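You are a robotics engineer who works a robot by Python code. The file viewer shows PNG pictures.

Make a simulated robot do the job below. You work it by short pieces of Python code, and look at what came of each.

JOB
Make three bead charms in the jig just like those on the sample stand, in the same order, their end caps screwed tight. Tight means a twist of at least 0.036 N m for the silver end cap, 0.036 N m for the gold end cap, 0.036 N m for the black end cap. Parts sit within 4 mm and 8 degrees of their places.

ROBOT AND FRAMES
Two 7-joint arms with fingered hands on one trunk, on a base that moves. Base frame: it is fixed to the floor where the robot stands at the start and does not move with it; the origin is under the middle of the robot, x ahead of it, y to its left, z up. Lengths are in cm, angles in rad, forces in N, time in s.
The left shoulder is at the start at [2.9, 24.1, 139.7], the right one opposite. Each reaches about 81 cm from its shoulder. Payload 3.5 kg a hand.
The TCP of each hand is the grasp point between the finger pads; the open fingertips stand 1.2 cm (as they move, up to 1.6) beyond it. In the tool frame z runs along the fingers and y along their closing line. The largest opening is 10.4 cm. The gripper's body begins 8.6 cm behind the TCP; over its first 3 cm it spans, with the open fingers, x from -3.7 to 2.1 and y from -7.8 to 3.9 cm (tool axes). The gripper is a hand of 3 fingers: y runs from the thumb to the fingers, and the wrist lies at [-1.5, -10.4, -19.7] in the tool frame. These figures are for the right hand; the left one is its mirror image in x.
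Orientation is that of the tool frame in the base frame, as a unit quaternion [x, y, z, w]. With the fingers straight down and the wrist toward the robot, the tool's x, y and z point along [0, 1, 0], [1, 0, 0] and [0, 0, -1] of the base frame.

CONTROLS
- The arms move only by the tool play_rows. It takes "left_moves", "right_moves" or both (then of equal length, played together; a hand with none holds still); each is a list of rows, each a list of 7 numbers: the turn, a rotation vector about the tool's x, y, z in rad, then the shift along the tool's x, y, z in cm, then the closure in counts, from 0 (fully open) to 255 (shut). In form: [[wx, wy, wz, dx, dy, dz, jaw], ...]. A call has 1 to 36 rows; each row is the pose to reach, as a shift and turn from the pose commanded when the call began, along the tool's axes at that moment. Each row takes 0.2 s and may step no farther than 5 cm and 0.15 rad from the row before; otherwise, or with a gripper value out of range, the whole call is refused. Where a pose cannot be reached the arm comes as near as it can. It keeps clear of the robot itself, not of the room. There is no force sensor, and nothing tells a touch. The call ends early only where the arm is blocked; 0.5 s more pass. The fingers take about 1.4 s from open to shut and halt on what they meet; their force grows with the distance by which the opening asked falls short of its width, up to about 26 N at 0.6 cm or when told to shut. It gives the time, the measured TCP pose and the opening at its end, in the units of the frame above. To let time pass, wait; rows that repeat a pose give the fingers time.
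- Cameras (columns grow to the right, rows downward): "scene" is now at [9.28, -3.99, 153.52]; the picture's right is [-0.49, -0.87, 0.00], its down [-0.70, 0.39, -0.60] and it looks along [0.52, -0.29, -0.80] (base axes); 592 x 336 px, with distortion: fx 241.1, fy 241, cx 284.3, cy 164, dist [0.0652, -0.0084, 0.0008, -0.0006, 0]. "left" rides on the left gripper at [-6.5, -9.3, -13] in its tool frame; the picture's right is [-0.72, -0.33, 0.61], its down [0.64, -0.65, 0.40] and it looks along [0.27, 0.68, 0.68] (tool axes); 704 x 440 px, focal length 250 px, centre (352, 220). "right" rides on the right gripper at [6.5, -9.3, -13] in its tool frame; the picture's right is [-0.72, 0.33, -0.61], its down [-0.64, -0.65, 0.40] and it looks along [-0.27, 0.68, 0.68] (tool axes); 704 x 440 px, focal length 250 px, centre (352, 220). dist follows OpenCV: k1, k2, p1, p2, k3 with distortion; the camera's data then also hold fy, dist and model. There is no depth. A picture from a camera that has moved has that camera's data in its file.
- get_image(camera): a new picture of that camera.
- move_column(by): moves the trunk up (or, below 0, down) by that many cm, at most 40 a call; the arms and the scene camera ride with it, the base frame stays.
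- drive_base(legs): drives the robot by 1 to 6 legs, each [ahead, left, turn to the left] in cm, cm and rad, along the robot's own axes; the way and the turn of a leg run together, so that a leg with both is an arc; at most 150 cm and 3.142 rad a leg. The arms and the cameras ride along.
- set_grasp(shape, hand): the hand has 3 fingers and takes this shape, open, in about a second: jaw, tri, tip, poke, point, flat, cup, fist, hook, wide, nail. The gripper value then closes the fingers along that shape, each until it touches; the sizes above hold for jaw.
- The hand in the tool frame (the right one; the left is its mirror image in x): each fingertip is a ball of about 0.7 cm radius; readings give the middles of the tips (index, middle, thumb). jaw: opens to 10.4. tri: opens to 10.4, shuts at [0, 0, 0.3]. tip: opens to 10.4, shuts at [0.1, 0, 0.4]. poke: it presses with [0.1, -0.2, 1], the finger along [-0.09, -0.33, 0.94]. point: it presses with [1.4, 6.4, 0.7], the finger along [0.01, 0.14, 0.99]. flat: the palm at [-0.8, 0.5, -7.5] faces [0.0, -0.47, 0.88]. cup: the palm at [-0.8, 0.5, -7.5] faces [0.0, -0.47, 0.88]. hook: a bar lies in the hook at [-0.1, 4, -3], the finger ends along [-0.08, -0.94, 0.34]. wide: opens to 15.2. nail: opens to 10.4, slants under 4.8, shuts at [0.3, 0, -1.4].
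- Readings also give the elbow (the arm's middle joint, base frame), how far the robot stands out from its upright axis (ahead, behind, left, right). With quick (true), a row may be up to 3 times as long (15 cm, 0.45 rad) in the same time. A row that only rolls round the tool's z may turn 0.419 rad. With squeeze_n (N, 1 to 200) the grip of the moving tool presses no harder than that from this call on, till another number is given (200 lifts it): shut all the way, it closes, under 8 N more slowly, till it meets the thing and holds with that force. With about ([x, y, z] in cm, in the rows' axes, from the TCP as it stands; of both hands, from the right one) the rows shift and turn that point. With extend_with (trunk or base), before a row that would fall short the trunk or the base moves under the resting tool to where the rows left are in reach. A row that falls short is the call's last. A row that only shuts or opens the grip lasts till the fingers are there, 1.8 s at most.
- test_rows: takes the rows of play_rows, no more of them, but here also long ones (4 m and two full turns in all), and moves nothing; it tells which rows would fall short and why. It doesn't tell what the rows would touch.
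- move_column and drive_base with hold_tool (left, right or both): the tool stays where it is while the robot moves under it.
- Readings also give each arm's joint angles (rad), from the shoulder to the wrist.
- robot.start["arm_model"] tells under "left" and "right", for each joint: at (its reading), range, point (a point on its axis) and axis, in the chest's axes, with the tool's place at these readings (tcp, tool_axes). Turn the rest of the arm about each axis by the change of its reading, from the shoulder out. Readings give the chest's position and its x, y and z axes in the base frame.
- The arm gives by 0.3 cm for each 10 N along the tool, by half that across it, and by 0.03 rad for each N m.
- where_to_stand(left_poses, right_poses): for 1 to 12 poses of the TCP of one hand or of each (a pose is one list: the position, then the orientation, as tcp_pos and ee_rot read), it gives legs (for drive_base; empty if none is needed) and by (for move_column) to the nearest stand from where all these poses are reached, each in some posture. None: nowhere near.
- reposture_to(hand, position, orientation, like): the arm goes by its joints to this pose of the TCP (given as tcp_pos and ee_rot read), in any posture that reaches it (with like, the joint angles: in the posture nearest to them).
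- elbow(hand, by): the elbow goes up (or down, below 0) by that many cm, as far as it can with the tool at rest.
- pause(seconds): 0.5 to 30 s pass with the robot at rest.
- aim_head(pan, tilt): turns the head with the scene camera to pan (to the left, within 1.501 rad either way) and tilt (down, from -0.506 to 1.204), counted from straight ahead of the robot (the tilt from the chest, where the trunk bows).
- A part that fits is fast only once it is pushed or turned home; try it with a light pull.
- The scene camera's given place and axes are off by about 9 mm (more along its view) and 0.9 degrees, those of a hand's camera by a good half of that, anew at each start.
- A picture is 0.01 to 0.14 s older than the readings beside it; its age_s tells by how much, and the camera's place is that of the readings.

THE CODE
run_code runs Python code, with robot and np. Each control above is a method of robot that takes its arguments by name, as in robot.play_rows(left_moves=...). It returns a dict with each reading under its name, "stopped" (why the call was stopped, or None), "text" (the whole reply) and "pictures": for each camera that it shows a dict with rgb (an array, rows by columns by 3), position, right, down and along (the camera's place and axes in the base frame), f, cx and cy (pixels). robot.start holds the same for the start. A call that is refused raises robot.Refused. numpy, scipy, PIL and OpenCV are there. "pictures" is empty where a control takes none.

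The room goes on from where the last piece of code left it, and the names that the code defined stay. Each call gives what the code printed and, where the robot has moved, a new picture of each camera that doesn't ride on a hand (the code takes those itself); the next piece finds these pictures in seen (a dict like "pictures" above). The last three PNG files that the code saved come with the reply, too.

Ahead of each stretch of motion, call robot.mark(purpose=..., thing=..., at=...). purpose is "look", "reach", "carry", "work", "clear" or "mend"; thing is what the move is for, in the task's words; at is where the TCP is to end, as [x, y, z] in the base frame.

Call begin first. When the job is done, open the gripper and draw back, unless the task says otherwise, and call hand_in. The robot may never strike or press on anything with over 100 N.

Request:
begin()

```text
The code runs in /workdir/runs/start0.
t: 0.0
left_tcp_pos: [34.56, -1.42, 103.93]
left_ee_rot: [0.707, 0.707, 0.001, -0.001]
left_finger_gap: 10.38
left_shape: jaw
left_fingertips: [[-0.57, 5.82, 0.3], [1.09, 5.89, 0.44], [0.01, -5.9, 0.24]]
left_joint angles: [0.19, -0.063, -0.892, 2.014, -0.412, -1.728, 0.752]
left_elbow: [9.78, 19.88, 110.7]
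right_tcp_pos: [32.22, -44.86, 100.44]
right_ee_rot: [0.706, 0.708, 0.0, 0.0]
right_finger_gap: 10.36
right_shape: jaw
right_fingertips: [[0.67, 5.85, 0.27], [-1.13, 5.9, 0.36], [0.01, -5.87, 0.24]]
right_joint angles: [-0.873, 1.216, 0.361, 2.044, 0.721, -0.611, 0.588]
right_elbow: [-2.62, -52.59, 131.92]
trunk travel left (down, up): [-49.2, 26.2]
robot x, y, heading: [-0.13, 0.13, -0.003]
stands out: [42.2, 24.0, 30.2, 59.6]
chest position: [0.88, -0.02, 139.93]
chest axes: [[0.9997, 0.0, -0.0249], [0.0, 1.0, 0.0], [0.0249, 0.0, 0.9997]]
head pan, tilt: [-0.511, 0.929]
at 0 s; pictures: scene
```

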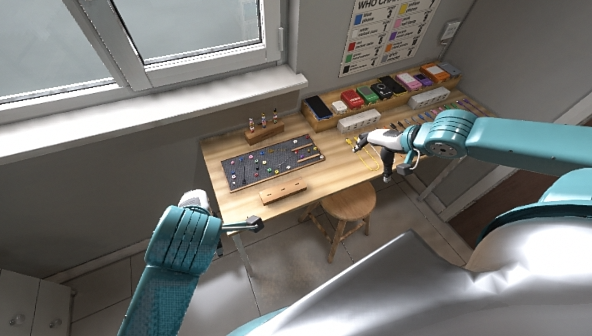

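```python
from PIL import Image
import cv2, os
print(robot.start.keys())
print(robot.start['text'])
print(robot.start['arm_model'])
for c in ['scene','left','right']:
    r=robot.get_image(camera=c)
    p=r['pictures'][c]
    print(c,{k:v for k,v in p.items() if k!='rgb'})
    Image.fromarray(p['rgb']).save(f'{c}.png')
    if c=='scene':
        Image.fromarray(p['rgb'][90:240,190:390]).resize((1400,1050),Image.BICUBIC).save('scene.png')
print(r['text'])
```

```text
dict_keys(['stopped', 'text', 't', 'left_tcp_pos', 'left_ee_rot', 'left_finger_gap', 'left_shape', 'left_fingertips', 'left_joint angles', 'left_elbow', 'right_tcp_pos', 'right_ee_rot', 'right_finger_gap', 'right_shape', 'right_fingertips', 'right_joint angles', 'right_elbow', 'trunk travel left (down, up)', 'robot x, y, heading', 'stands out', 'chest position', 'chest axes', 'head pan, tilt', 'pictures', 'arm_model'])
t: 0.0
left_tcp_pos: [34.56, -1.42, 103.93]
left_ee_rot: [0.707, 0.707, 0.001, -0.001]
left_finger_gap: 10.38
left_shape: jaw
left_fingertips: [[-0.57, 5.82, 0.3], [1.09, 5.89, 0.44], [0.01, -5.9, 0.24]]
left_joint angles: [0.19, -0.063, -0.892, 2.014, -0.412, -1.728, 0.752]
left_elbow: [9.78, 19.88, 110.7]
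right_tcp_pos: [32.22, -44.86, 100.44]
right_ee_rot: [0.706, 0.708, 0.0, 0.0]
right_finger_gap: 10.36
right_shape: jaw
right_fingertips: [[0.67, 5.85, 0.27], [-1.13, 5.9, 0.36], [0.01, -5.87, 0.24]]
right_joint angles: [-0.873, 1.216, 0.361, 2.044, 0.721, -0.611, 0.588]
right_elbow: [-2.62, -52.59, 131.92]
trunk travel left (down, up): [-49.2, 26.2]
robot x, y, heading: [-0.13, 0.13, -0.003]
stands out: [42.2, 24.0, 30.2, 59.6]
chest position: [0.88, -0.02, 139.93]
chest axes: [[0.9997, 0.0, -0.0249], [0.0, 1.0, 0.0], [0.0249, 0.0, 0.9997]]
head pan, tilt: [-0.511, 0.929]
{'left': {'at': [0.18972, -0.06266, -0.89186, 2.01376, -0.41172, -1.72823, 0.75206], 'range': [[-1.15192, 2.96706], [-0.40143, 2.56563], [-2.56563, 2.56563], [0.03491, 2.51327], [-2.86234, 2.86234], [-2.00713, 2.00713], [-3.00197, 3.00197]], 'point': [[2.0, 17.35, 0.0], [2.0, 24.05, 0.0], [3.7, 23.48, -8.87], [9.42, 19.93, -29.08], [14.83, 12.8, -26.34], [23.69, 0.02, -15.54], [27.11, 0.03, -19.85]], 'axis': [[0.0, -1.0, 0.0], [0.9821, 0.0, 0.1886], [-0.1882, 0.0626, 0.9801], [-0.7717, -0.6267, -0.1082], [-0.4682, 0.6749, -0.5703], [-0.5349, -0.7302, -0.425], [-0.6213, -0.001, 0.7836]], 'slides': [False, False, False, False, False, False, False], 'tcp': [34.62, -1.47, -35.01], 'tool_axes': [[-0.0005, 1.0, 0.0009], [0.9997, 0.0004, 0.0246], [0.0246, 0.0009, -0.9997]]}, 'right': {'at': [-0.87232, 1.21562, 0.36146, 2.04448, 0.72047, -0.61017, 0.58748], 'range': [[-1.15192, 2.96706], [-0.40143, 2.56563], [-2.56563, 2.56563], [0.03491, 2.51327], [-2.86234, 2.86234], [-2.00713, 2.00713], [-3.00197, 3.00197]], 'point': [[2.0, -17.35, 0.0], [2.0, -24.05, 0.0], [-0.41, -32.54, -2.02], [-3.57, -52.68, -8.19], [4.73, -52.41, -12.5], [21.44, -46.38, -19.04], [24.86, -46.38, -23.35]], 'axis': [[0.0, -1.0, 0.0], [-0.6431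, 0.0, 0.7658], [-0.2663, -0.9376, -0.2236], [0.4442, -0.3253, 0.8348], [0.8827, 0.3183, -0.3457], [0.435, -0.8319, 0.3446], [0.6215, 0.0005, -0.7834]], 'slides': [False, False, False, False, False, False, False], 'tcp': [32.37, -44.86, -38.5], 'tool_axes': [[-0.001, 1.0, -0.0002], [0.9997, 0.001, 0.0249], [0.0249, -0.0002, -0.9997]]}}
scene {'position': array([  9.28,  -3.99, 153.52]), 'right': array([-0.4886, -0.8725,  0.    ]), 'down': array([-0.6984,  0.3911, -0.5993]), 'along': array([ 0.5229, -0.2929, -0.8005]), 'f': 241.1, 'cx': 284.3, 'cy': 164.0, 'fy': 241.0, 'dist': array([ 0.0652, -0.0084,  0.0008, -0.0006,  0.    ]), 'model': 'radial', 'age_s': 0.021}
left {'position': array([ 25.16,  -7.98, 116.97]), 'right': array([-0.3279, -0.718 , -0.614 ]), 'down': array([-0.6535,  0.6417, -0.4015]), 'along': array([ 0.6823,  0.2696, -0.6796]), 'f': 250.0, 'cx': 352.0, 'cy': 220.0, 'age_s': 0.052}
right {'position': array([ 23.11, -38.29, 113.59]), 'right': array([ 0.3276, -0.7195,  0.6123]), 'down': array([-0.6522, -0.6411, -0.4044]), 'along': array([ 0.6836, -0.2669, -0.6794]), 'f': 250.0, 'cx': 352.0, 'cy': 220.0, 'age_s': 0.027}
taken
at 0 s; pictures: scene.png, left.png, right.png
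```

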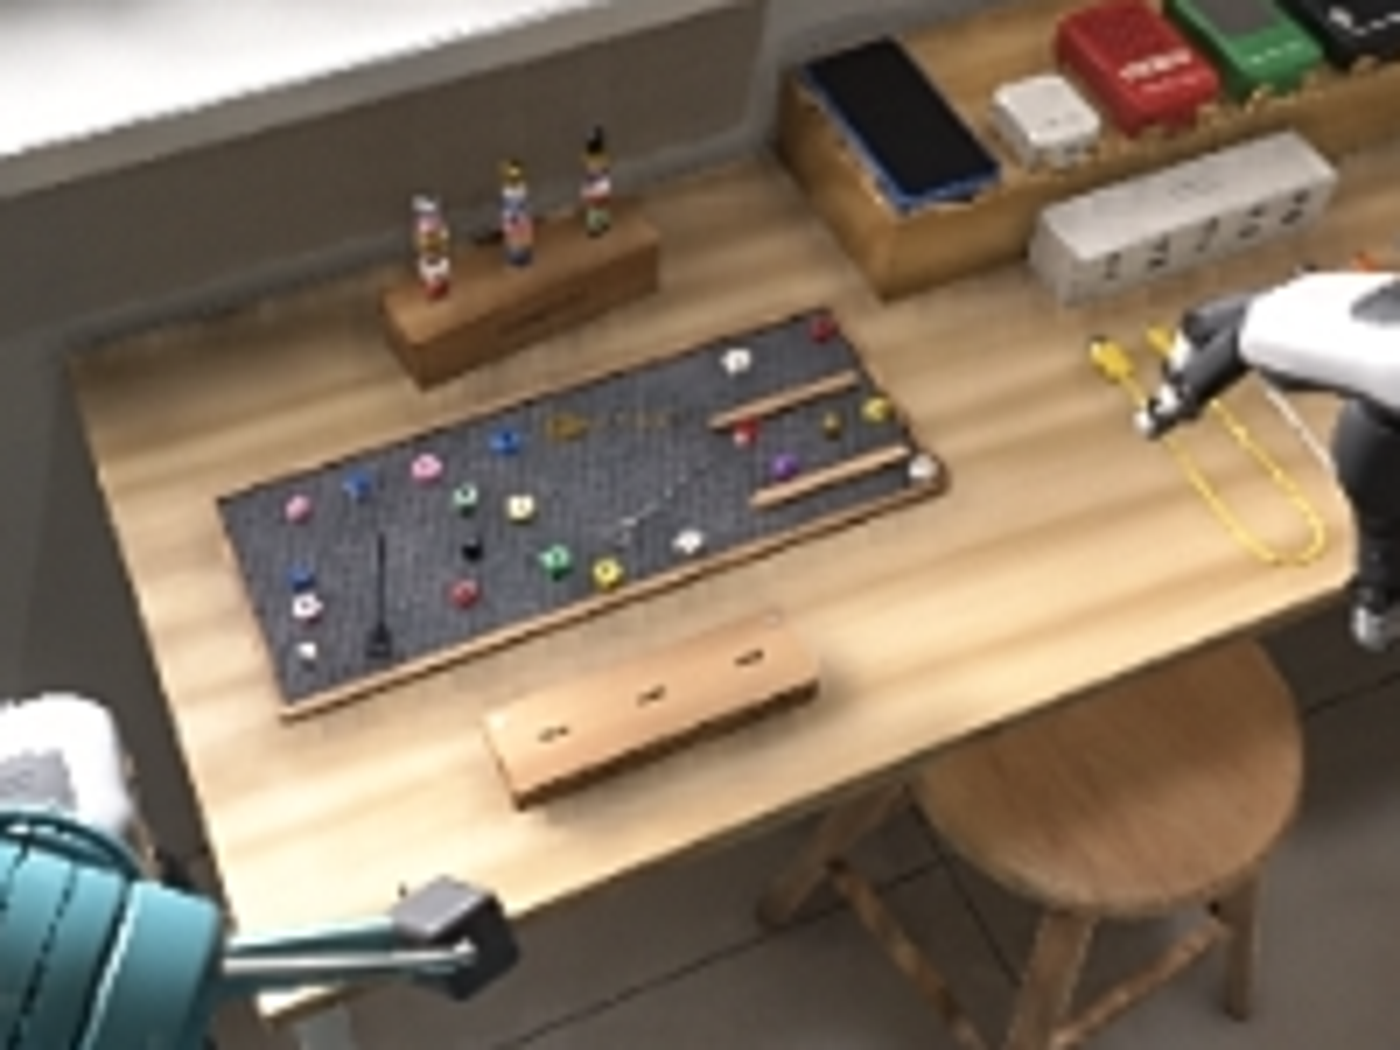

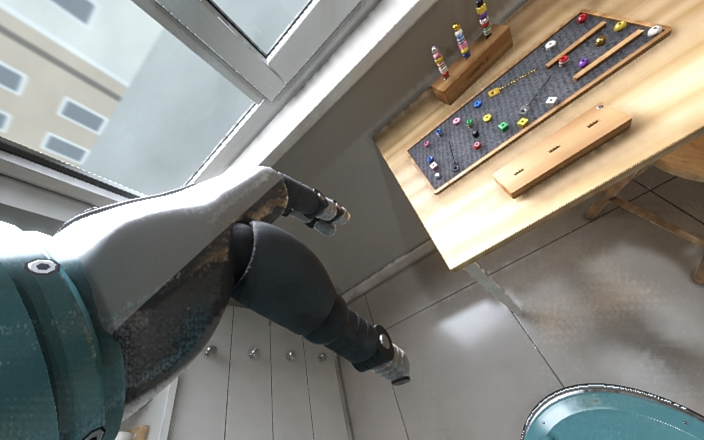

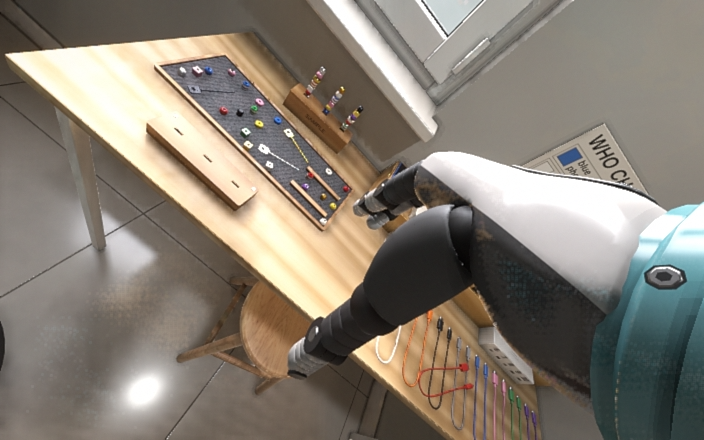

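```python
P0={c:robot.get_image(camera=c)['pictures'][c] for c in ['scene','left','right']}
def crop(p,x0,y0,x1,y1,s,name,grid=True):
    im=Image.fromarray(p['rgb'][y0:y1,x0:x1]).resize(((x1-x0)*s,(y1-y0)*s),Image.BICUBIC)
    a=np.array(im)
    if grid:
        step=10 if (x1-x0)<160 else 20
        for x in range((x0//step+1)*step,x1,step):
            X=int((x-x0+0.5)*s); cv2.line(a,(X,0),(X,8),(255,0,0),1); cv2.putText(a,str(x),(X-12,20),0,0.4,(255,0,0),1)
        for y in range((y0//step+1)*step,y1,step):
            Y=int((y-y0+0.5)*s); cv2.line(a,(0,Y),(8,Y),(255,0,0),1); cv2.putText(a,str(y),(10,Y+4),0,0.4,(255,0,0),1)
    Image.fromarray(a).save(name)
crop(P0['left'],395,0,695,210,5,'a.png')
crop(P0['right'],135,45,385,240,6,'b.png')
crop(P0['scene'],210,100,340,215,11,'c.png')
```

```text
at 0 s; pictures: a.png, b.png, c.png
```

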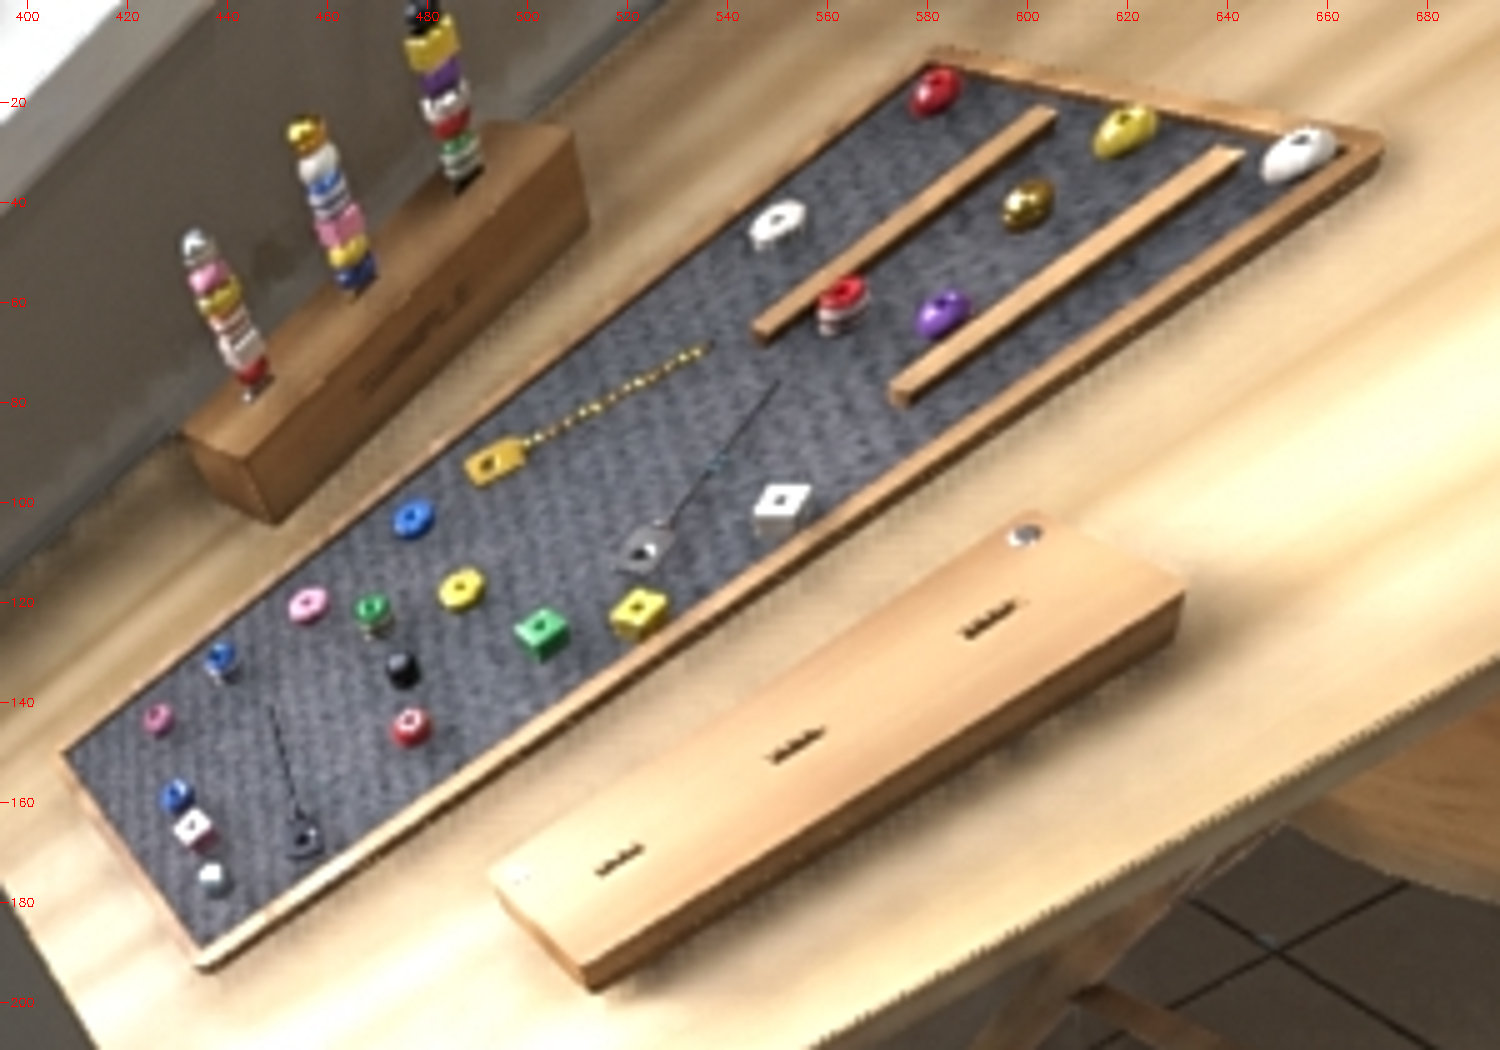

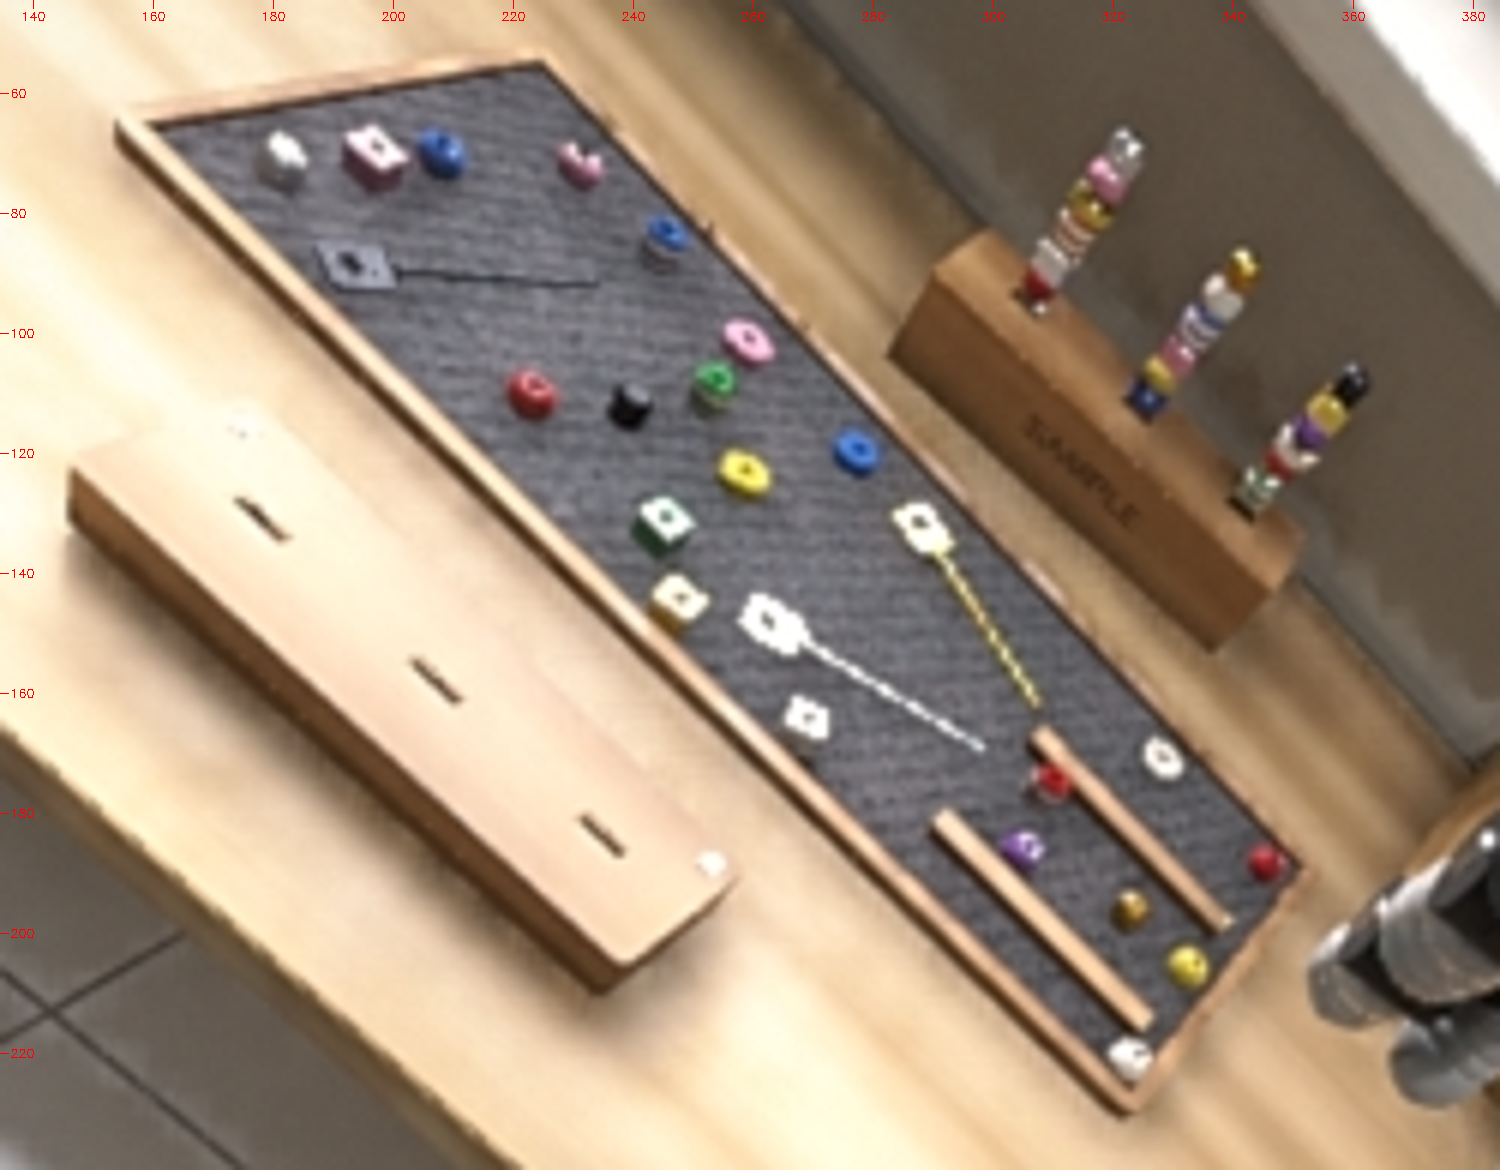

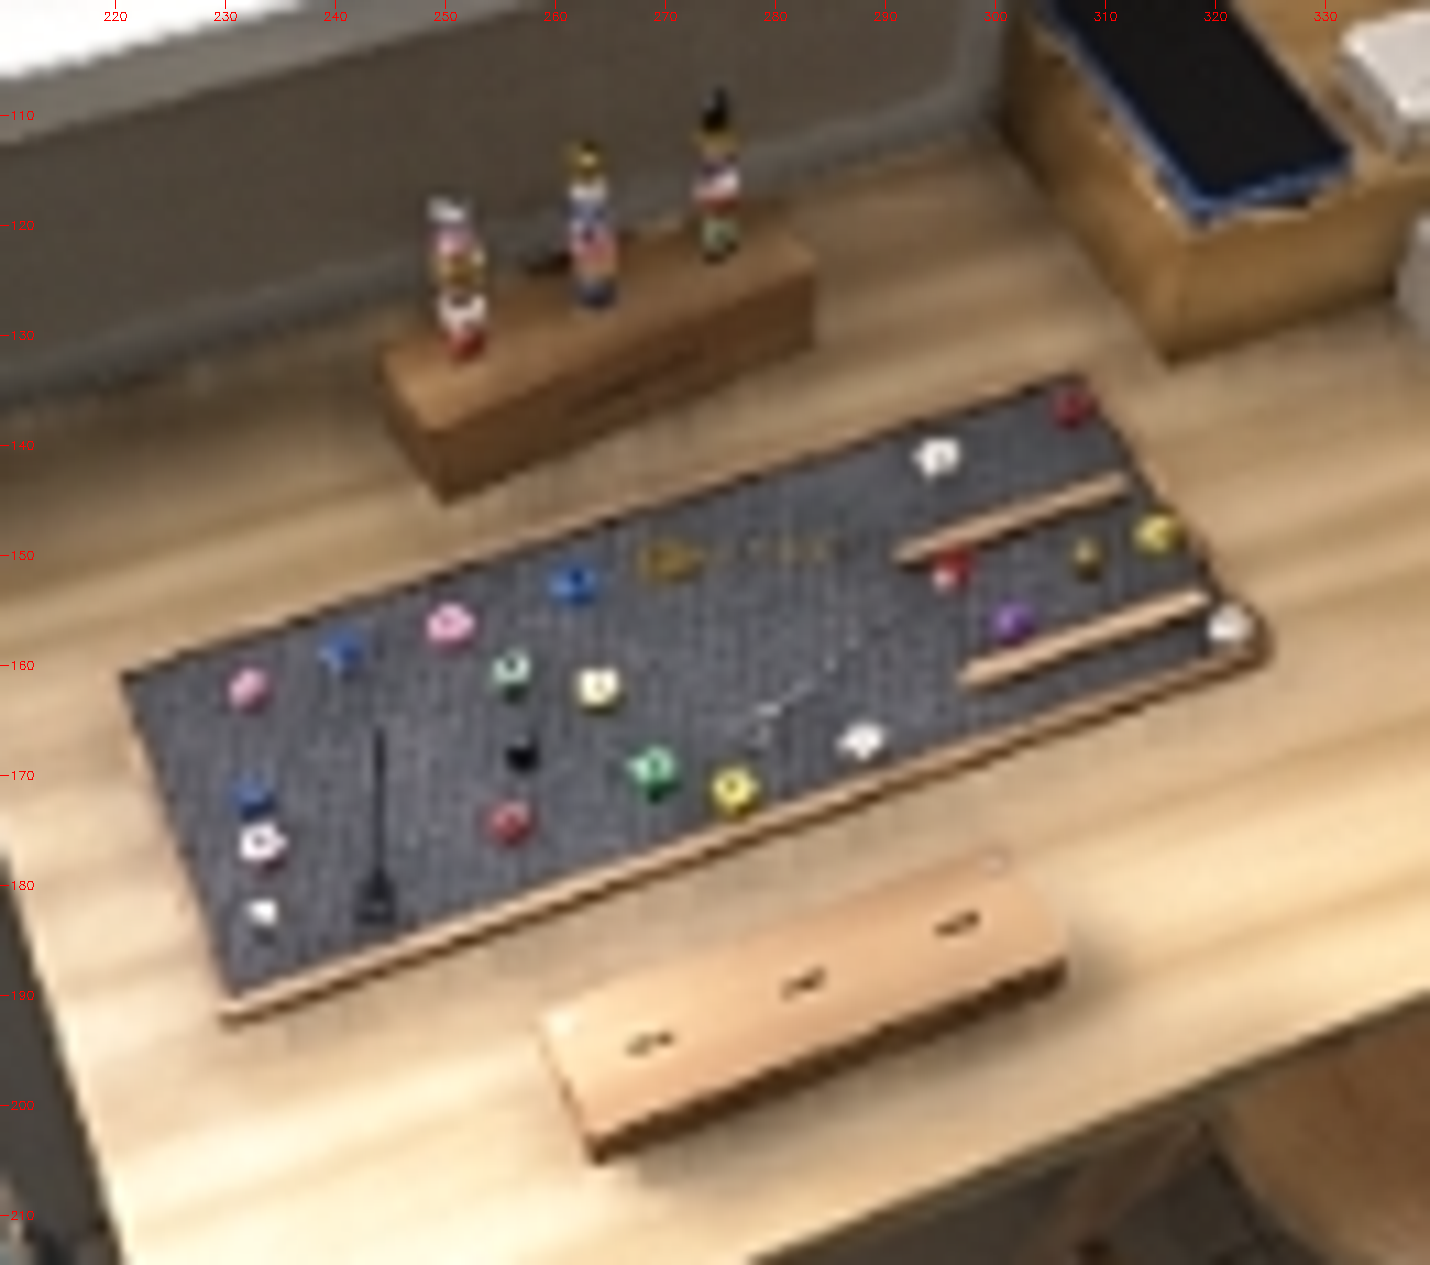

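```python
from scipy.spatial.transform import Rotation as Rot, Slerp
from scipy.optimize import least_squares
np.set_printoptions(precision=3,suppress=True,linewidth=160)
def camR(p): return np.array([p['right'],p['down'],p['along']]).T
def Kmat(p): return np.array([[p['f'],0,p['cx']],[0,p.get('fy',p['f']),p['cy']],[0,0,1.]])
def ray(p,uv):
    d=p.get('dist',None)
    if d is not None:
        xy=cv2.undistortPoints(np.array([[uv]],float),Kmat(p),np.array(d))[0,0]
    else: xy=np.array([(uv[0]-p['cx'])/p['f'],(uv[1]-p['cy'])/p['f']])
    v=camR(p)@np.array([xy[0],xy[1],1.]); return np.array(p['position'],float),v/np.linalg.norm(v)
def proj(p,X):
    X=np.atleast_2d(np.array(X,float)); c=(X-p['position'])@camR(p)
    d=p.get('dist',None)
    if d is not None:
        uv=cv2.projectPoints(c,np.zeros(3),np.zeros(3),Kmat(p),np.array(d))[0][:,0]
    else: uv=c[:,:2]/c[:,2:]*p['f']+[p['cx'],p['cy']]
    return uv[0] if len(uv)==1 else uv
def onz(p,uv,z):
    o,v=ray(p,uv); return o+v*(z-o[2])/v[2]
def tri(obs):
    A=np.zeros((3,3));b=np.zeros(3)
    for p,uv in obs:
        o,v=ray(p,uv);M=np.eye(3)-np.outer(v,v);A+=M;b+=M@o
    X=np.linalg.solve(A,b); return X,[np.round(proj(p,X)-uv,1) for p,uv in obs]
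def La(x,y): return (395+x/5-.5,y/5-.5)
def Rb(x,y): return (135+x/6-.5,45+y/6-.5)
def Sc(x,y): return (210+x/11-.5,100+y/11-.5)
pts={
'slot1':(La(620,860),Rb(261,519),Sc(650,1044)),
'slot2':(La(796,746),Rb(436,680),Sc(803,983)),
'slot3':(La(990,619),Rb(602,835),Sc(957,923)),
'screwL':(La(517,876),Rb(243,428),Sc(565,1024)),
'screwR':(La(1024,535),Rb(711,863),Sc(995,862)),
'pinkcube':(La(192,826),Rb(378,147),Sc(260,841)),
'greencube':(La(541,625),Rb(666,517),Sc(652,765)),
'yellowcube':(La(638,607),Rb(680,598),Sc(733,786)),
'whitecube':(La(781,500),Rb(807,718),Sc(862,738)),
'pinkdisc':(La(308,602),Rb(749,340),Sc(449,622)),
'yellowdisc':(La(461,587),Rb(745,470),Sc(598,685)),
'bluedisc':(La(413,517),Rb(857,449),Sc(573,581)),
'whitedisc':(La(778,220),Rb(1163,757),Sc(937,455)),
'blackeye':(La(305,838),Rb(350,264),Sc(375,903)),
'silvereye':(La(641,552),Rb(768,622),None),
'goldeye':(La(487,464),Rb(919,523),Sc(665,558)),
'blacktip':(La(271,706),Rb(598,284),Sc(381,730)),
'silvertip':(La(780,380),Rb(984,748),None),
'goldtip':(La(712,346),Rb(1040,708),None),
'redround1':(La(410,727),Rb(533,394),Sc(510,822)),
'redround2':(La(935,91),Rb(1266,862),Sc(1071,405)),
'blueround':(La(177,795),Rb(442,153),Sc(253,795)),
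'pinkround':(La(157,718),Rb(581,164),Sc(247,688)),
'purpleround':(La(943,313),Rb(1023,849),Sc(1011,622)),
'yellowround':(La(1126,131),Rb(1188,966),Sc(1155,532)),
'whiteround':(La(1299,155),Rb(1131,1057),Sc(1229,626)),
'bluestripe':(La(221,662),Rb(665,240),Sc(340,654)),
'greenstripe':(La(373,615),Rb(714,386),Sc(512,674)),
'redstripe':(La(842,304),Rb(1052,782),Sc(950,571)),
'silvercap':(La(211,878),Rb(283,160),Sc(262,917)),
'blackcap':(La(402,670),Rb(630,406),Sc(522,755)),
'goldcap':(La(1028,205),Rb(1130,908),Sc(1086,555)),
's1top':(La(197,243),Rb(1125,145),Sc(449,210)),
's2top':(La(306,132),Rb(1242,266),Sc(586,160)),
's3top':(La(422,15),Rb(1351,382),Sc(714,107)),
's1bot':(La(252,392),Rb(1033,300),None),
'deskcorner':((449,269),(6,54),(227.5,232)),
'jigFL':(La(590,965),Rb(72,468),Sc(594,1137)),
'jigFR':(La(1185,592),Rb(622,965),Sc(1066,957)),
'matFL':(La(203,962),Rb(118,122),Sc(226,1014)),
'matFR':(La(1383,140),Rb(1128,1100),Sc(1272,638)),
'matBL':(La(60,753),Rb(543,58),Sc(118,675)),
'matBR':(La(935,48),Rb(1315,868),Sc(1080,368)),
}
W0={}
for k,(a,b,c) in pts.items():
    obs=[(P0['left'],a),(P0['right'],b)]+([(P0['scene'],c)] if c else [])
    X,e=tri(obs);W0[k]=X; X2,_=tri(obs[:2])
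    print(k,X,X2,e)
```

```text
slot1 [ 49.216 -20.727  77.119] [ 48.489 -21.038  77.618] [array([-5.9, -0.8]), array([-0.1, -0.2]), array([2.1, 1.1])]
slot2 [ 48.666 -26.163  77.213] [ 47.96  -26.389  77.634] [array([-6.7, -1.2]), array([-0.4, -0.3]), array([2.1, 1.3])]
slot3 [ 48.095 -31.678  77.299] [ 47.456 -31.79   77.591] [array([-6.8, -1.8]), array([-0.4, -0.3]), array([1.8, 1.5])]
screwL [ 51.182 -18.581  77.056] [ 50.351 -18.903  77.58 ] [array([-5.6, -1. ]), array([ 0.5, -0.2]), array([2. , 1.4])]
screwR [ 49.526 -34.081  77.405] [ 48.847 -34.174  77.741] [array([-7.1, -1.6]), array([-0.5, -0.2]), array([1.9, 1.4])]
pinkcube [ 63.128 -12.715  76.501] [ 61.593 -13.282  77.453] [array([-5.1, -0.3]), array([1.4, 0.7]), array([2.2, 1.5])]
greencube [ 59.139 -25.918  76.787] [ 57.933 -26.12   77.472] [array([-6.1, -0.8]), array([0.6, 0. ]), array([2.1, 1.6])]
yellowcube [ 57.005 -27.988  76.72 ] [ 55.939 -28.144  77.316] [array([-6.2, -1. ]), array([ 0.3, -0. ]), array([2. , 1.6])]
whitecube [ 56.569 -32.942  76.816] [ 55.57  -33.005  77.356] [array([-6.5, -1.1]), array([ 0.1, -0.1]), array([1.9, 1.5])]
pinkdisc [ 68.931 -22.521  76.181] [ 67.082 -22.819  77.186] [array([-5.7, -0.3]), array([1.1, 0.5]), array([2.2, 1.7])]
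yellowdisc [ 63.571 -25.951  76.354] [ 62.158 -26.142  77.146] [array([-5.8, -0.7]), array([0.6, 0.3]), array([2. , 1.6])]
bluedisc [ 68.461 -27.417  76.24 ] [ 66.698 -27.59   77.203] [array([-6. , -0.3]), array([0.6, 0.4]), array([2.2, 1.6])]
whitedisc [ 67.084 -42.398  76.484] [ 65.525 -42.168  77.298] [array([-6.9, -0.9]), array([-0.1,  0.4]), array([1.9, 1.6])]
blackeye [ 59.096 -15.255  76.082] [ 57.764 -15.75   76.951] [array([-5.5, -0.3]), array([1.3, 0.2]), array([2.3, 1.5])]
silvereye [ 58.085 -30.07   76.81 ] [ 58.085 -30.07   76.81 ] [array([-1.1, -1.6]), array([-1.4,  1.1])]
goldeye [ 67.806 -30.671  76.257] [ 66.339 -30.657  76.985] [array([-5.1, -1. ]), array([0.8, 0.5]), array([1.6, 1.7])]
blacktip [ 66.147 -18.472  75.681] [ 64.552 -18.897  76.652] [array([-5.3, -0.3]), array([0.7, 0.7]), array([2.2, 1.3])]
silvertip [ 60.37  -37.334  76.544] [ 60.37  -37.334  76.544] [array([-1.5, -2.4]), array([-1.9,  1.5])]
goldtip [ 63.727 -37.806  76.561] [ 63.727 -37.806  76.561] [array([-1.3, -2.4]), array([-1.8,  1.5])]
redround1 [ 59.898 -20.718  76.16 ] [ 58.637 -21.074  76.963] [array([-5.7, -0.4]), array([0.6, 0.2]), array([2.2, 1.3])]
redround2 [ 66.485 -47.951  76.726] [ 64.912 -47.464  77.497] [array([-6.9, -1.5]), array([0.3, 0.5]), array([1.5, 1.9])]
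blueround [ 65.314 -13.261  76.169] [ 63.694 -13.813  77.151] [array([-4.9, -0.2]), array([1.5, 0.6]), array([2.1, 1.5])]
pinkround [ 69.9   -14.987  76.033] [ 67.869 -15.59   77.218] [array([-5.3,  0.3]), array([1.6, 0.6]), array([2.4, 1.5])]
purpleround [ 58.622 -40.483  76.528] [ 57.528 -40.39   77.105] [array([-7.3, -1.5]), array([-0.4,  0.2]), array([1.9, 1.6])]
yellowround [ 59.497 -47.367  76.67 ] [ 58.316 -47.078  77.265] [array([-7.9, -1.8]), array([-0.3,  0.3]), array([1.8, 1.8])]
whiteround [ 54.502 -47.252  76.704] [ 53.658 -47.102  77.116] [array([-8.1, -2.2]), array([-0.9,  0.3]), array([1.7, 1.5])]
bluestripe [ 69.541 -18.461  76.32 ] [ 67.683 -18.914  77.385] [array([-5.3,  0. ]), array([1. , 0.7]), array([2.2, 1.4])]
greenstripe [ 65.39  -23.36   76.562] [ 63.875 -23.599  77.393] [array([-5.5, -0.7]), array([0.8, 0.5]), array([2. , 1.6])]
redstripe [ 61.699 -39.79   76.715] [ 60.423 -39.709  77.412] [array([-7.4, -1.2]), array([-0.6,  0.3]), array([2.1, 1.5])]
silvercap [ 60.705 -11.752  75.865] [ 59.265 -12.391  76.867] [array([-5.1,  0.2]), array([1.5, 0.4]), array([2.4, 1.2])]
blackcap [ 62.45  -22.338  76.045] [ 61.146 -22.643  76.853] [array([-5.4, -0.3]), array([0.4, 0.3]), array([2.1, 1.2])]
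goldcap [ 59.888 -44.572  76.536] [ 58.674 -44.343  77.153] [array([-7.8, -1.7]), array([-0.3,  0.2]), array([1.8, 1.8])]
s1top [ 77.696 -27.773  86.985] [ 75.144 -27.825  87.811] [array([-6.3, -0. ]), array([1.6, 1.2]), array([2. , 2.1])]
s2top [ 77.811 -33.227  86.937] [ 75.418 -33.064  87.702] [array([-6.3, -0.5]), array([1.1, 1.2]), array([1.8, 2. ])]
s3top [ 78.192 -38.741  86.75 ] [ 75.642 -38.342  87.56 ] [array([-6.9, -0.7]), array([1. , 1.2]), array([1.8, 2.1])]
s1bot [ 76.28  -27.812  80.244] [ 76.28  -27.812  80.244] [array([-1. , -1.9]), array([-1.5,  1.4])]
deskcorner [43.964 -2.669 74.869] [43.2   -3.093 75.198] [array([-4.5, -2.2]), array([ 3.8, -1.3]), array([2.2, 2.6])]
jigFL [ 47.074 -17.706  76.96 ] [ 46.323 -18.096  77.492] [array([-6.4, -1. ]), array([ 0.1, -0.4]), array([2.3, 1.3])]
jigFR [ 45.385 -34.311  77.057] [ 44.86  -34.433  77.291] [array([-7.7, -2. ]), array([-1.2, -0.1]), array([1.8, 1.2])]
matFL [57.834 -9.283 75.628] [56.471 -9.987 76.628] [array([-5.1,  0.2]), array([2. , 0.3]), array([2.4, 1.3])]
matFR [ 53.078 -48.005  76.801] [ 52.226 -47.755  77.151] [array([-8., -3.]), array([-0.2,  0.3]), array([1.4, 2. ])]
matBL [ 73.04  -11.104  75.71 ] [ 70.847 -11.824  76.957] [array([-4.9,  0. ]), array([1.6, 1.1]), array([2.2, 1.5])]
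matBR [ 68.297 -49.685  76.535] [ 66.728 -49.25   77.342] [array([-7.1, -1. ]), array([-0.3,  0.5]), array([1.8, 1.5])]
at 0 s; pictures: none, as the robot has not moved
```

```python
S=P0['scene']
print('stool seat',tri([(S,(349,198)),(P0['right'],(282,330))]))
for uv in [(330,262),(367,235),(300,221)]: print('stool foot',onz(S,uv,0))
for uv in [(180,360),(258,392)]: print('stool foot R',onz(P0['right'],uv,0))
print('desk leg',onz(P0['right'],(99,247),0),onz(S,(249,277),0))
print('desk edge',[onz(S,uv,75) for uv in [(227,234),(300,206),(380,174),(200,140),(303,113)]])
print('sill corner',tri([(S,(305,82)),(P0['right'],(432,135))]))
print('base',[onz(P0['left'],uv,25) for uv in [(530,415),(590,386),(700,410)]])
AM=robot.start['arm_model']
def fk(hand,q,full=False):
    m=AM[hand];R=np.eye(3);t=np.zeros(3);pts_=[];axs=[]
    for i in range(7):
        a=np.array(m['axis'][i]);a=a/np.linalg.norm(a);p=np.array(m['point'][i])
        pts_.append(R@p+t);axs.append(R@a)
        Ri=Rot.from_rotvec(a*(q[i]-m['at'][i])).as_matrix()
        t=R@(p-Ri@p)+t;R=R@Ri
    pos=R@np.array(m['tcp'])+t;Rt=R@np.array(m['tool_axes']).T
    return (pos,Rt,np.array(pts_),np.array(axs)) if full else (pos,Rt)
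def ik(hand,pos,Rt,chest,q0,margin=0.08,wq=0.02):
    cp,cR=chest;pos=cR.T@(np.array(pos)-cp);Rt=cR.T@Rt
    rg=np.array(AM[hand]['range']);lo=rg[:,0]+margin;hi=rg[:,1]-margin
    q0=np.clip(q0,lo+1e-3,hi-1e-3)
    def f(q):
        p,R=fk(hand,q);return np.r_[p-pos,20*Rot.from_matrix(R@Rt.T).as_rotvec(),wq*(q-q0)]
    s=least_squares(f,q0,bounds=(lo,hi),max_nfev=60)
    return s.x,np.linalg.norm(s.fun[:6])
def Rdown(yaw):  # yaw 0: tool y along base x
    return Rot.from_euler('z',yaw,degrees=True).as_matrix()@np.array([[0,1,0],[1,0,0],[0,0,-1.]]).T
def quat(R): return Rot.from_matrix(R).as_quat()
def Rins(yaw): # tool x down, z forward
    return Rot.from_euler('z',yaw,degrees=True).as_matrix()@np.array([[0,0,-1],[0,1,0],[1,0,0.]]).T
poses=[list(p)+list(quat(R)) for p,R in [((62,-17,77),Rdown(65)),((59.5,-34,77),Rdown(18)),((65,-34,77),Rdown(-20)),((48.5,-21,81),Rins(-6)),((47.5,-32,81),Rins(-6)),((69,-15,77),Rdown(0)),((65.5,-47.5,77),Rdown(0)),((48.5,-21,87),Rdown(70)),((48.5,-21,87),Rdown(-50))]]
r=robot.where_to_stand(right_poses=poses);print(r['text'])
```

```text
stool seat (array([ 43.683, -60.565,  47.363]), [array([1.3, 1.4]), array([ 1.6, -3.7])])
stool foot [ 31.568 -48.132   0.   ]
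stool foot [ 33.581 -78.771   0.   ]
stool foot [ 62.55  -45.958   0.   ]
stool foot R [ 31.068 -49.494   0.   ]
stool foot R [ 33.792 -80.121   0.   ]
desk leg [46.935 -5.128  0.   ] [47.906 -2.105  0.   ]
desk edge [array([44.553, -1.981, 75.   ]), array([ 41.372, -28.432,  75.   ]), array([ 38.034, -62.994,  75.   ]), array([89.92 , -7.078, 75.   ]), array([ 82.964, -55.592,  75.   ])]
sill corner (array([ 81.309, -54.263,  93.563]), [array([ 0.3, -0.3]), array([-0.7, -0.1])])
base [array([21.243,  8.672, 25.   ]), array([21.328, -7.25 , 25.   ]), array([ 11.62 , -20.088,  25.   ])]
legs: [[7.5, 0.0, 0.0]]
by: -30.0
at 0 s; pictures: scene
```

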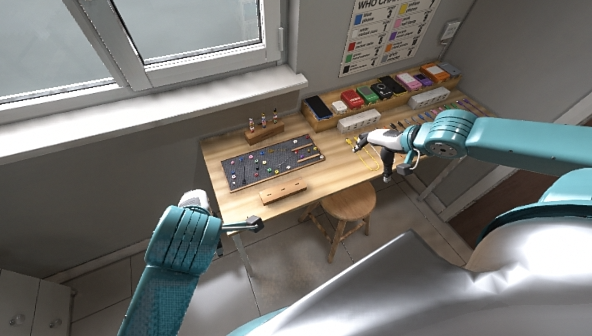

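```python
cR0=np.array(robot.start['chest axes']).T
def chest_at(dx,dy,dz,yaw=0):
    Rz=Rot.from_euler('z',yaw,degrees=True).as_matrix()
    return (Rz@np.array([1.0,-0.1,0])+[dx,dy,139.93+dz],Rz@cR0)
qR0=np.array(robot.start['right_joint angles']);qL0=np.array(robot.start['left_joint angles'])
T={'black':((62,-17,77),Rdown(65)),'silver':((59.5,-34,77),Rdown(18)),'gold':((65,-34,77),Rdown(-20)),'ins1':((48.5,-21,81),Rins(-6)),'ins3':((47.5,-32,81),Rins(-6)),'pinkr':((69,-15,77),Rdown(0)),'pinkr45':((69,-15,77),Rdown(45)),'red2':((65.5,-47.5,77),Rdown(0)),'whiter':((54,-47,77),Rdown(0)),'c+90':((48.5,-21,87),Rdown(90)),'c+135':((48.5,-21,87),Rdown(135)),'c-45':((48.5,-21,87),Rdown(-45)),'c-80':((48.5,-21,87),Rdown(-80))}
for st in [(8,0,-28),(12,-5,-25),(12,-10,-20)]:
    print(st);ch=chest_at(*st)
    for k,(p,R) in T.items():
        q,e=ik('right',p,R,ch,np.array([0,0.6,-0.3,1.5,0.8,-0.8,0.3]))
        el=ch[0]+ch[1]@fk('right',q,True)[2][3]
        print('  ',k,q.round(2),round(e,2),el.round(0))
```

```text
(8, 0, -28)
   black [ 0.78  0.4  -0.53  1.25  1.11 -1.33 -0.8 ] 0.0 [ 32. -35.  93.]
   silver [ 0.46  0.76 -0.34  1.61  0.87 -1.14 -0.04] 0.0 [ 23. -44.  93.]
   gold [ 0.61  0.51 -0.37  1.47  0.27 -1.34  0.62] 0.0 [ 28. -38.  91.]
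   ins1 [-0.42  0.6  -0.23  2.09 -0.28  0.12 -0.89] 0.0 [  3. -41.  88.]
   ins3 [-0.58  0.78  0.03  1.96 -0.12  0.4  -0.83] 0.0 [  1. -45.  93.]
   pinkr [ 0.8   0.19 -0.6   1.24  0.24 -1.25  0.51] 0.0 [ 34. -28.  92.]
   pinkr45 [ 0.92  0.25 -0.56  0.98  0.9  -1.14 -0.53] 0.0 [ 36. -30.  95.]
   red2 [ 0.71  0.74 -0.32  1.07  0.86 -1.04 -0.14] 0.0 [ 28. -44.  96.]
   whiter [ 0.13  1.   -0.08  1.66  0.93 -1.02  0.14] 0.0 [ 16. -49.  96.]
   c+90 [ 0.72  0.76 -0.5   1.83  1.55 -1.61 -0.84] 0.0 [ 27. -44.  96.]
   c+135 [ 1.01  0.64 -0.81  1.5   1.75 -1.93 -1.52] 0.0 [ 33. -40. 100.]
   c-45 [ 1.47  0.73 -1.63  2.22  0.9  -1.93  2.2 ] 0.0 [ 35. -42. 109.]
   c-80 [ 1.7   0.53 -1.86  1.97  1.35 -1.93  2.81] 0.0 [ 38. -37. 114.]
(12, -5, -25)
   black [ 0.68  0.41 -0.65  1.43  1.05 -1.23 -0.64] 0.0 [ 34. -40.  94.]
   silver [ 0.31  0.73 -0.37  1.8   0.71 -1.12  0.14] 0.0 [ 24. -49.  93.]
   gold [ 0.45  0.43 -0.38  1.64  0.14 -1.39  0.71] 0.0 [ 29. -41.  91.]
   ins1 [-0.51  0.42 -0.3   2.06 -0.34  0.17 -1.05] 0.0 [  3. -41.  89.]
   ins3 [-0.64  0.63 -0.05  2.   -0.17  0.4  -0.97] 0.0 [  2. -47.  94.]
   pinkr [ 0.7   0.15 -0.69  1.35  0.14 -1.28  0.65] 0.0 [ 35. -32.  93.]
   pinkr45 [ 0.79  0.25 -0.66  1.18  0.81 -1.1  -0.34] 0.0 [ 37. -35.  95.]
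   red2 [ 0.47  0.77 -0.31  1.39  0.76 -1.03  0.11] 0.0 [ 27. -49.  96.]
   whiter [-0.08  0.96 -0.04  1.88  0.75 -0.99  0.33] 0.0 [ 16. -54.  97.]
   c+90 [ 0.57  0.68 -0.5   2.01  1.4  -1.58 -0.71] 0.0 [ 30. -47.  95.]
   c+135 [ 0.81  0.53 -0.69  1.69  1.61 -1.93 -1.37] 0.0 [ 36. -43.  97.]
   c-45 [ 1.52  0.53 -1.82  2.26  0.97 -1.93  2.51] 0.0 [ 42. -42. 112.]
   c-80 [ 0.06 -0.32 -0.44  2.15 -1.14 -1.93  1.14] 5.23 [ 19. -18.  87.]
(12, -10, -20)
   black [ 0.7   0.31 -0.8   1.27  1.02 -1.05 -0.63] 0.0 [ 35. -41.  98.]
   silver [ 0.29  0.58 -0.46  1.72  0.54 -1.05  0.18] 0.0 [ 24. -50.  96.]
   gold [ 0.42  0.29 -0.43  1.52 -0.02 -1.29  0.77] 0.0 [ 29. -42.  94.]
   ins1 [-0.44  0.25 -0.39  1.84 -0.33  0.27 -1.22] 0.0 [  4. -41.  92.]
   ins3 [-0.53  0.49 -0.22  1.84 -0.19  0.43 -1.12] 0.0 [  3. -48.  96.]
   pinkr [ 0.69 -0.01 -0.72  1.11  0.01 -1.12  0.71] 0.0 [ 35. -32.  98.]
   pinkr45 [ 0.82  0.13 -0.81  0.96  0.81 -0.91 -0.32] 0.0 [ 38. -36. 100.]
   red2 [ 0.43  0.64 -0.36  1.37  0.6  -0.96  0.19] 0.0 [ 27. -51.  98.]
   whiter [-0.04  0.79 -0.16  1.85  0.53 -0.98  0.38] 0.0 [ 16. -55.  98.]
   c+90 [ 0.54  0.57 -0.64  1.94  1.25 -1.47 -0.71] 0.0 [ 30. -49.  98.]
   c+135 [ 0.79  0.43 -0.82  1.6   1.5  -1.8  -1.41] 0.0 [ 36. -45. 101.]
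   c-45 [ 0.09 -0.25 -0.56  2.08 -0.88 -1.93  0.89] 0.0 [ 19. -25.  91.]
   c-80 [ 0.04 -0.32 -0.52  1.96 -1.05 -1.93  1.38] 4.56 [ 18. -23.  92.]
at 0 s; pictures: none, as the robot has not moved
```

```python
CAM={'left':dict(p=np.array([-6.5,-9.3,-13.]),R=np.array([[-0.72,-0.33,0.61],[0.64,-0.65,0.40],[0.27,0.68,0.68]]).T),
     'right':dict(p=np.array([6.5,-9.3,-13.]),R=np.array([[-0.72,0.33,-0.61],[-0.64,-0.65,0.40],[-0.27,0.68,0.68]]).T)}
st=robot.start
for h in CAM:
    Rt=Rot.from_quat(st[h+'_ee_rot']).as_matrix()
    print(h,Rt.T@(P0[h]['position']-np.array(st[h+'_tcp_pos'])),'\n',(Rt.T@camR(P0[h])).T)
    CAM[h]['R']=Rot.from_matrix(CAM[h]['R']).as_matrix()
def hand_spheres(hand):
    segs=[((0,0.7,0),(0,3,-6),1.0,2.3),((0,-0.8,0),(-0.5,-5,-9),1.0,2.6),((-0.8,1,-8),(-1.5,-10.4,-19.7),3.0,4.8),((6.5,-9.3,-13.5),(1,-11,-19),2.0,1.5)]
    S_=[]
    for a,b,ra,rb in segs:
        for t in np.linspace(0,1,5): S_.append(np.r_[np.array(a)*(1-t)+np.array(b)*t,ra*(1-t)+rb*t])
    S_=np.array(S_)
    if hand=='left': S_[:,0]*=-1
    return S_
HS={h:hand_spheres(h) for h in CAM}
def world_sph(h,p,R): return np.c_[HS[h][:,:3]@R.T+np.array(p),HS[h][:,3]]
def sdist(A,B): return (np.linalg.norm(A[:,None,:3]-B[None,:,:3],axis=2)-A[:,None,3]-B[None,:,3]).min()
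RP=[((48.5,-21,z),Rdown(y)) for z in (84,89) for y in (15,35,70,110)]+[((48.5,-21,z),Rins(-6)) for z in (81,86)]+[((59.5,-12.4,z),Rdown(85)) for z in (77,90)]+[((68,-15.5,z),Rdown(35)) for z in (77,90)]+[((59,-21,z),Rdown(35)) for z in (77,90)]+[((62,-17,77),Rdown(65))]
RS=np.vstack([world_sph('right',p,R) for p,R in RP])
targets=np.array([(48.5,-21,88.5),(48,-26.4,88.5),(47.5,-32,88.5),(48.5,-21,77.4),(47.5,-32,77.4)])
def obs_cost(x,show=False):
    p=x[:3];R=Rot.from_rotvec(x[3:]).as_matrix()@Rdown(0)
    cp=p+R@CAM['left']['p'];cR=R@CAM['left']['R']
    c=(targets-cp)@cR;uv=c[:,:2]/np.maximum(c[:,2:],1)*250+[352,220]
    A=world_sph('left',p,R);d=sdist(A,RS);desk=(A[:,2]-A[:,3]).min()-75
    pen=np.r_[np.maximum(0,430-uv[:,0]),np.maximum(0,uv[:,0]-680),np.maximum(0,25-uv[:,1]),np.maximum(0,uv[:,1]-420)]*0.3
    if show: print('cam',cp,'uv',uv.round(0).tolist(),'depth',c[:,2],'clear',d,'desk',desk)
    return np.r_[pen,5*max(0,3-d),5*max(0,3-desk),0.15*np.linalg.norm(targets[:3]-cp,axis=1),0.5*max(0,cp[2]-91),0.5*max(0,87-cp[2]),0.8*x[3:]]
ch=chest_at(10,-2,-27)
for x0 in [(48,-6,81,-0.3,-0.2,-0.3),(45,-3,82,-0.5,-0.4,0)]:
    s=least_squares(obs_cost,np.array(x0,float));obs_cost(s.x,True)
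    Ro=Rot.from_rotvec(s.x[3:]).as_matrix()@Rdown(0)
    q,e=ik('left',s.x[:3],Ro,ch,qL0);print(s.x,q,e,ch[0]+ch[1]@fk('left',q,True)[2][3]); print(Ro.T)
```

```text
left [ -6.523  -9.4   -13.059] 
 [[-0.72  -0.328  0.612]
 [ 0.641 -0.653  0.403]
 [ 0.268  0.682  0.68 ]]
right [  6.596  -9.091 -13.15 ] 
 [[-0.72   0.326 -0.612]
 [-0.639 -0.654  0.404]
 [-0.269  0.683  0.679]]
cam [ 35.847 -13.793  91.472] uv [[456.0, 106.0], [563.0, 68.0], [680.0, 25.0], [474.0, 267.0], [630.0, 217.0]] depth [12.654 12.302 11.953 17.946 17.245] clear 2.972598615269125 desk 4.365066565101728
[ 49.24  -13.061  80.618  -0.454  -0.329  -0.017] [ 0.142 -0.071 -0.929  1.914 -0.511 -1.129  1.094] 2.622040967240175e-05 [18.196 17.526 83.365]
[[ 0.089  0.899 -0.428]
 [ 0.947  0.056  0.316]
 [ 0.308 -0.434 -0.847]]
cam [ 34.983 -14.495  91.507] uv [[457.0, 129.0], [560.0, 81.0], [680.0, 25.0], [501.0, 284.0], [673.0, 220.0]] depth [13.375 12.644 11.903 17.287 15.816] clear 2.9555964555619836 desk 6.327697294435495
[ 49.668 -12.435  82.684  -0.356  -0.465  -0.036] [ 0.19  -0.049 -1.023  1.93  -0.668 -1.186  1.128] 2.871965486722654e-05 [19.398 18.009 83.534]
[[ 0.114  0.938 -0.328]
 [ 0.894  0.047  0.445]
 [ 0.433 -0.344 -0.833]]
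at 0 s; pictures: none, as the robot has not moved
```

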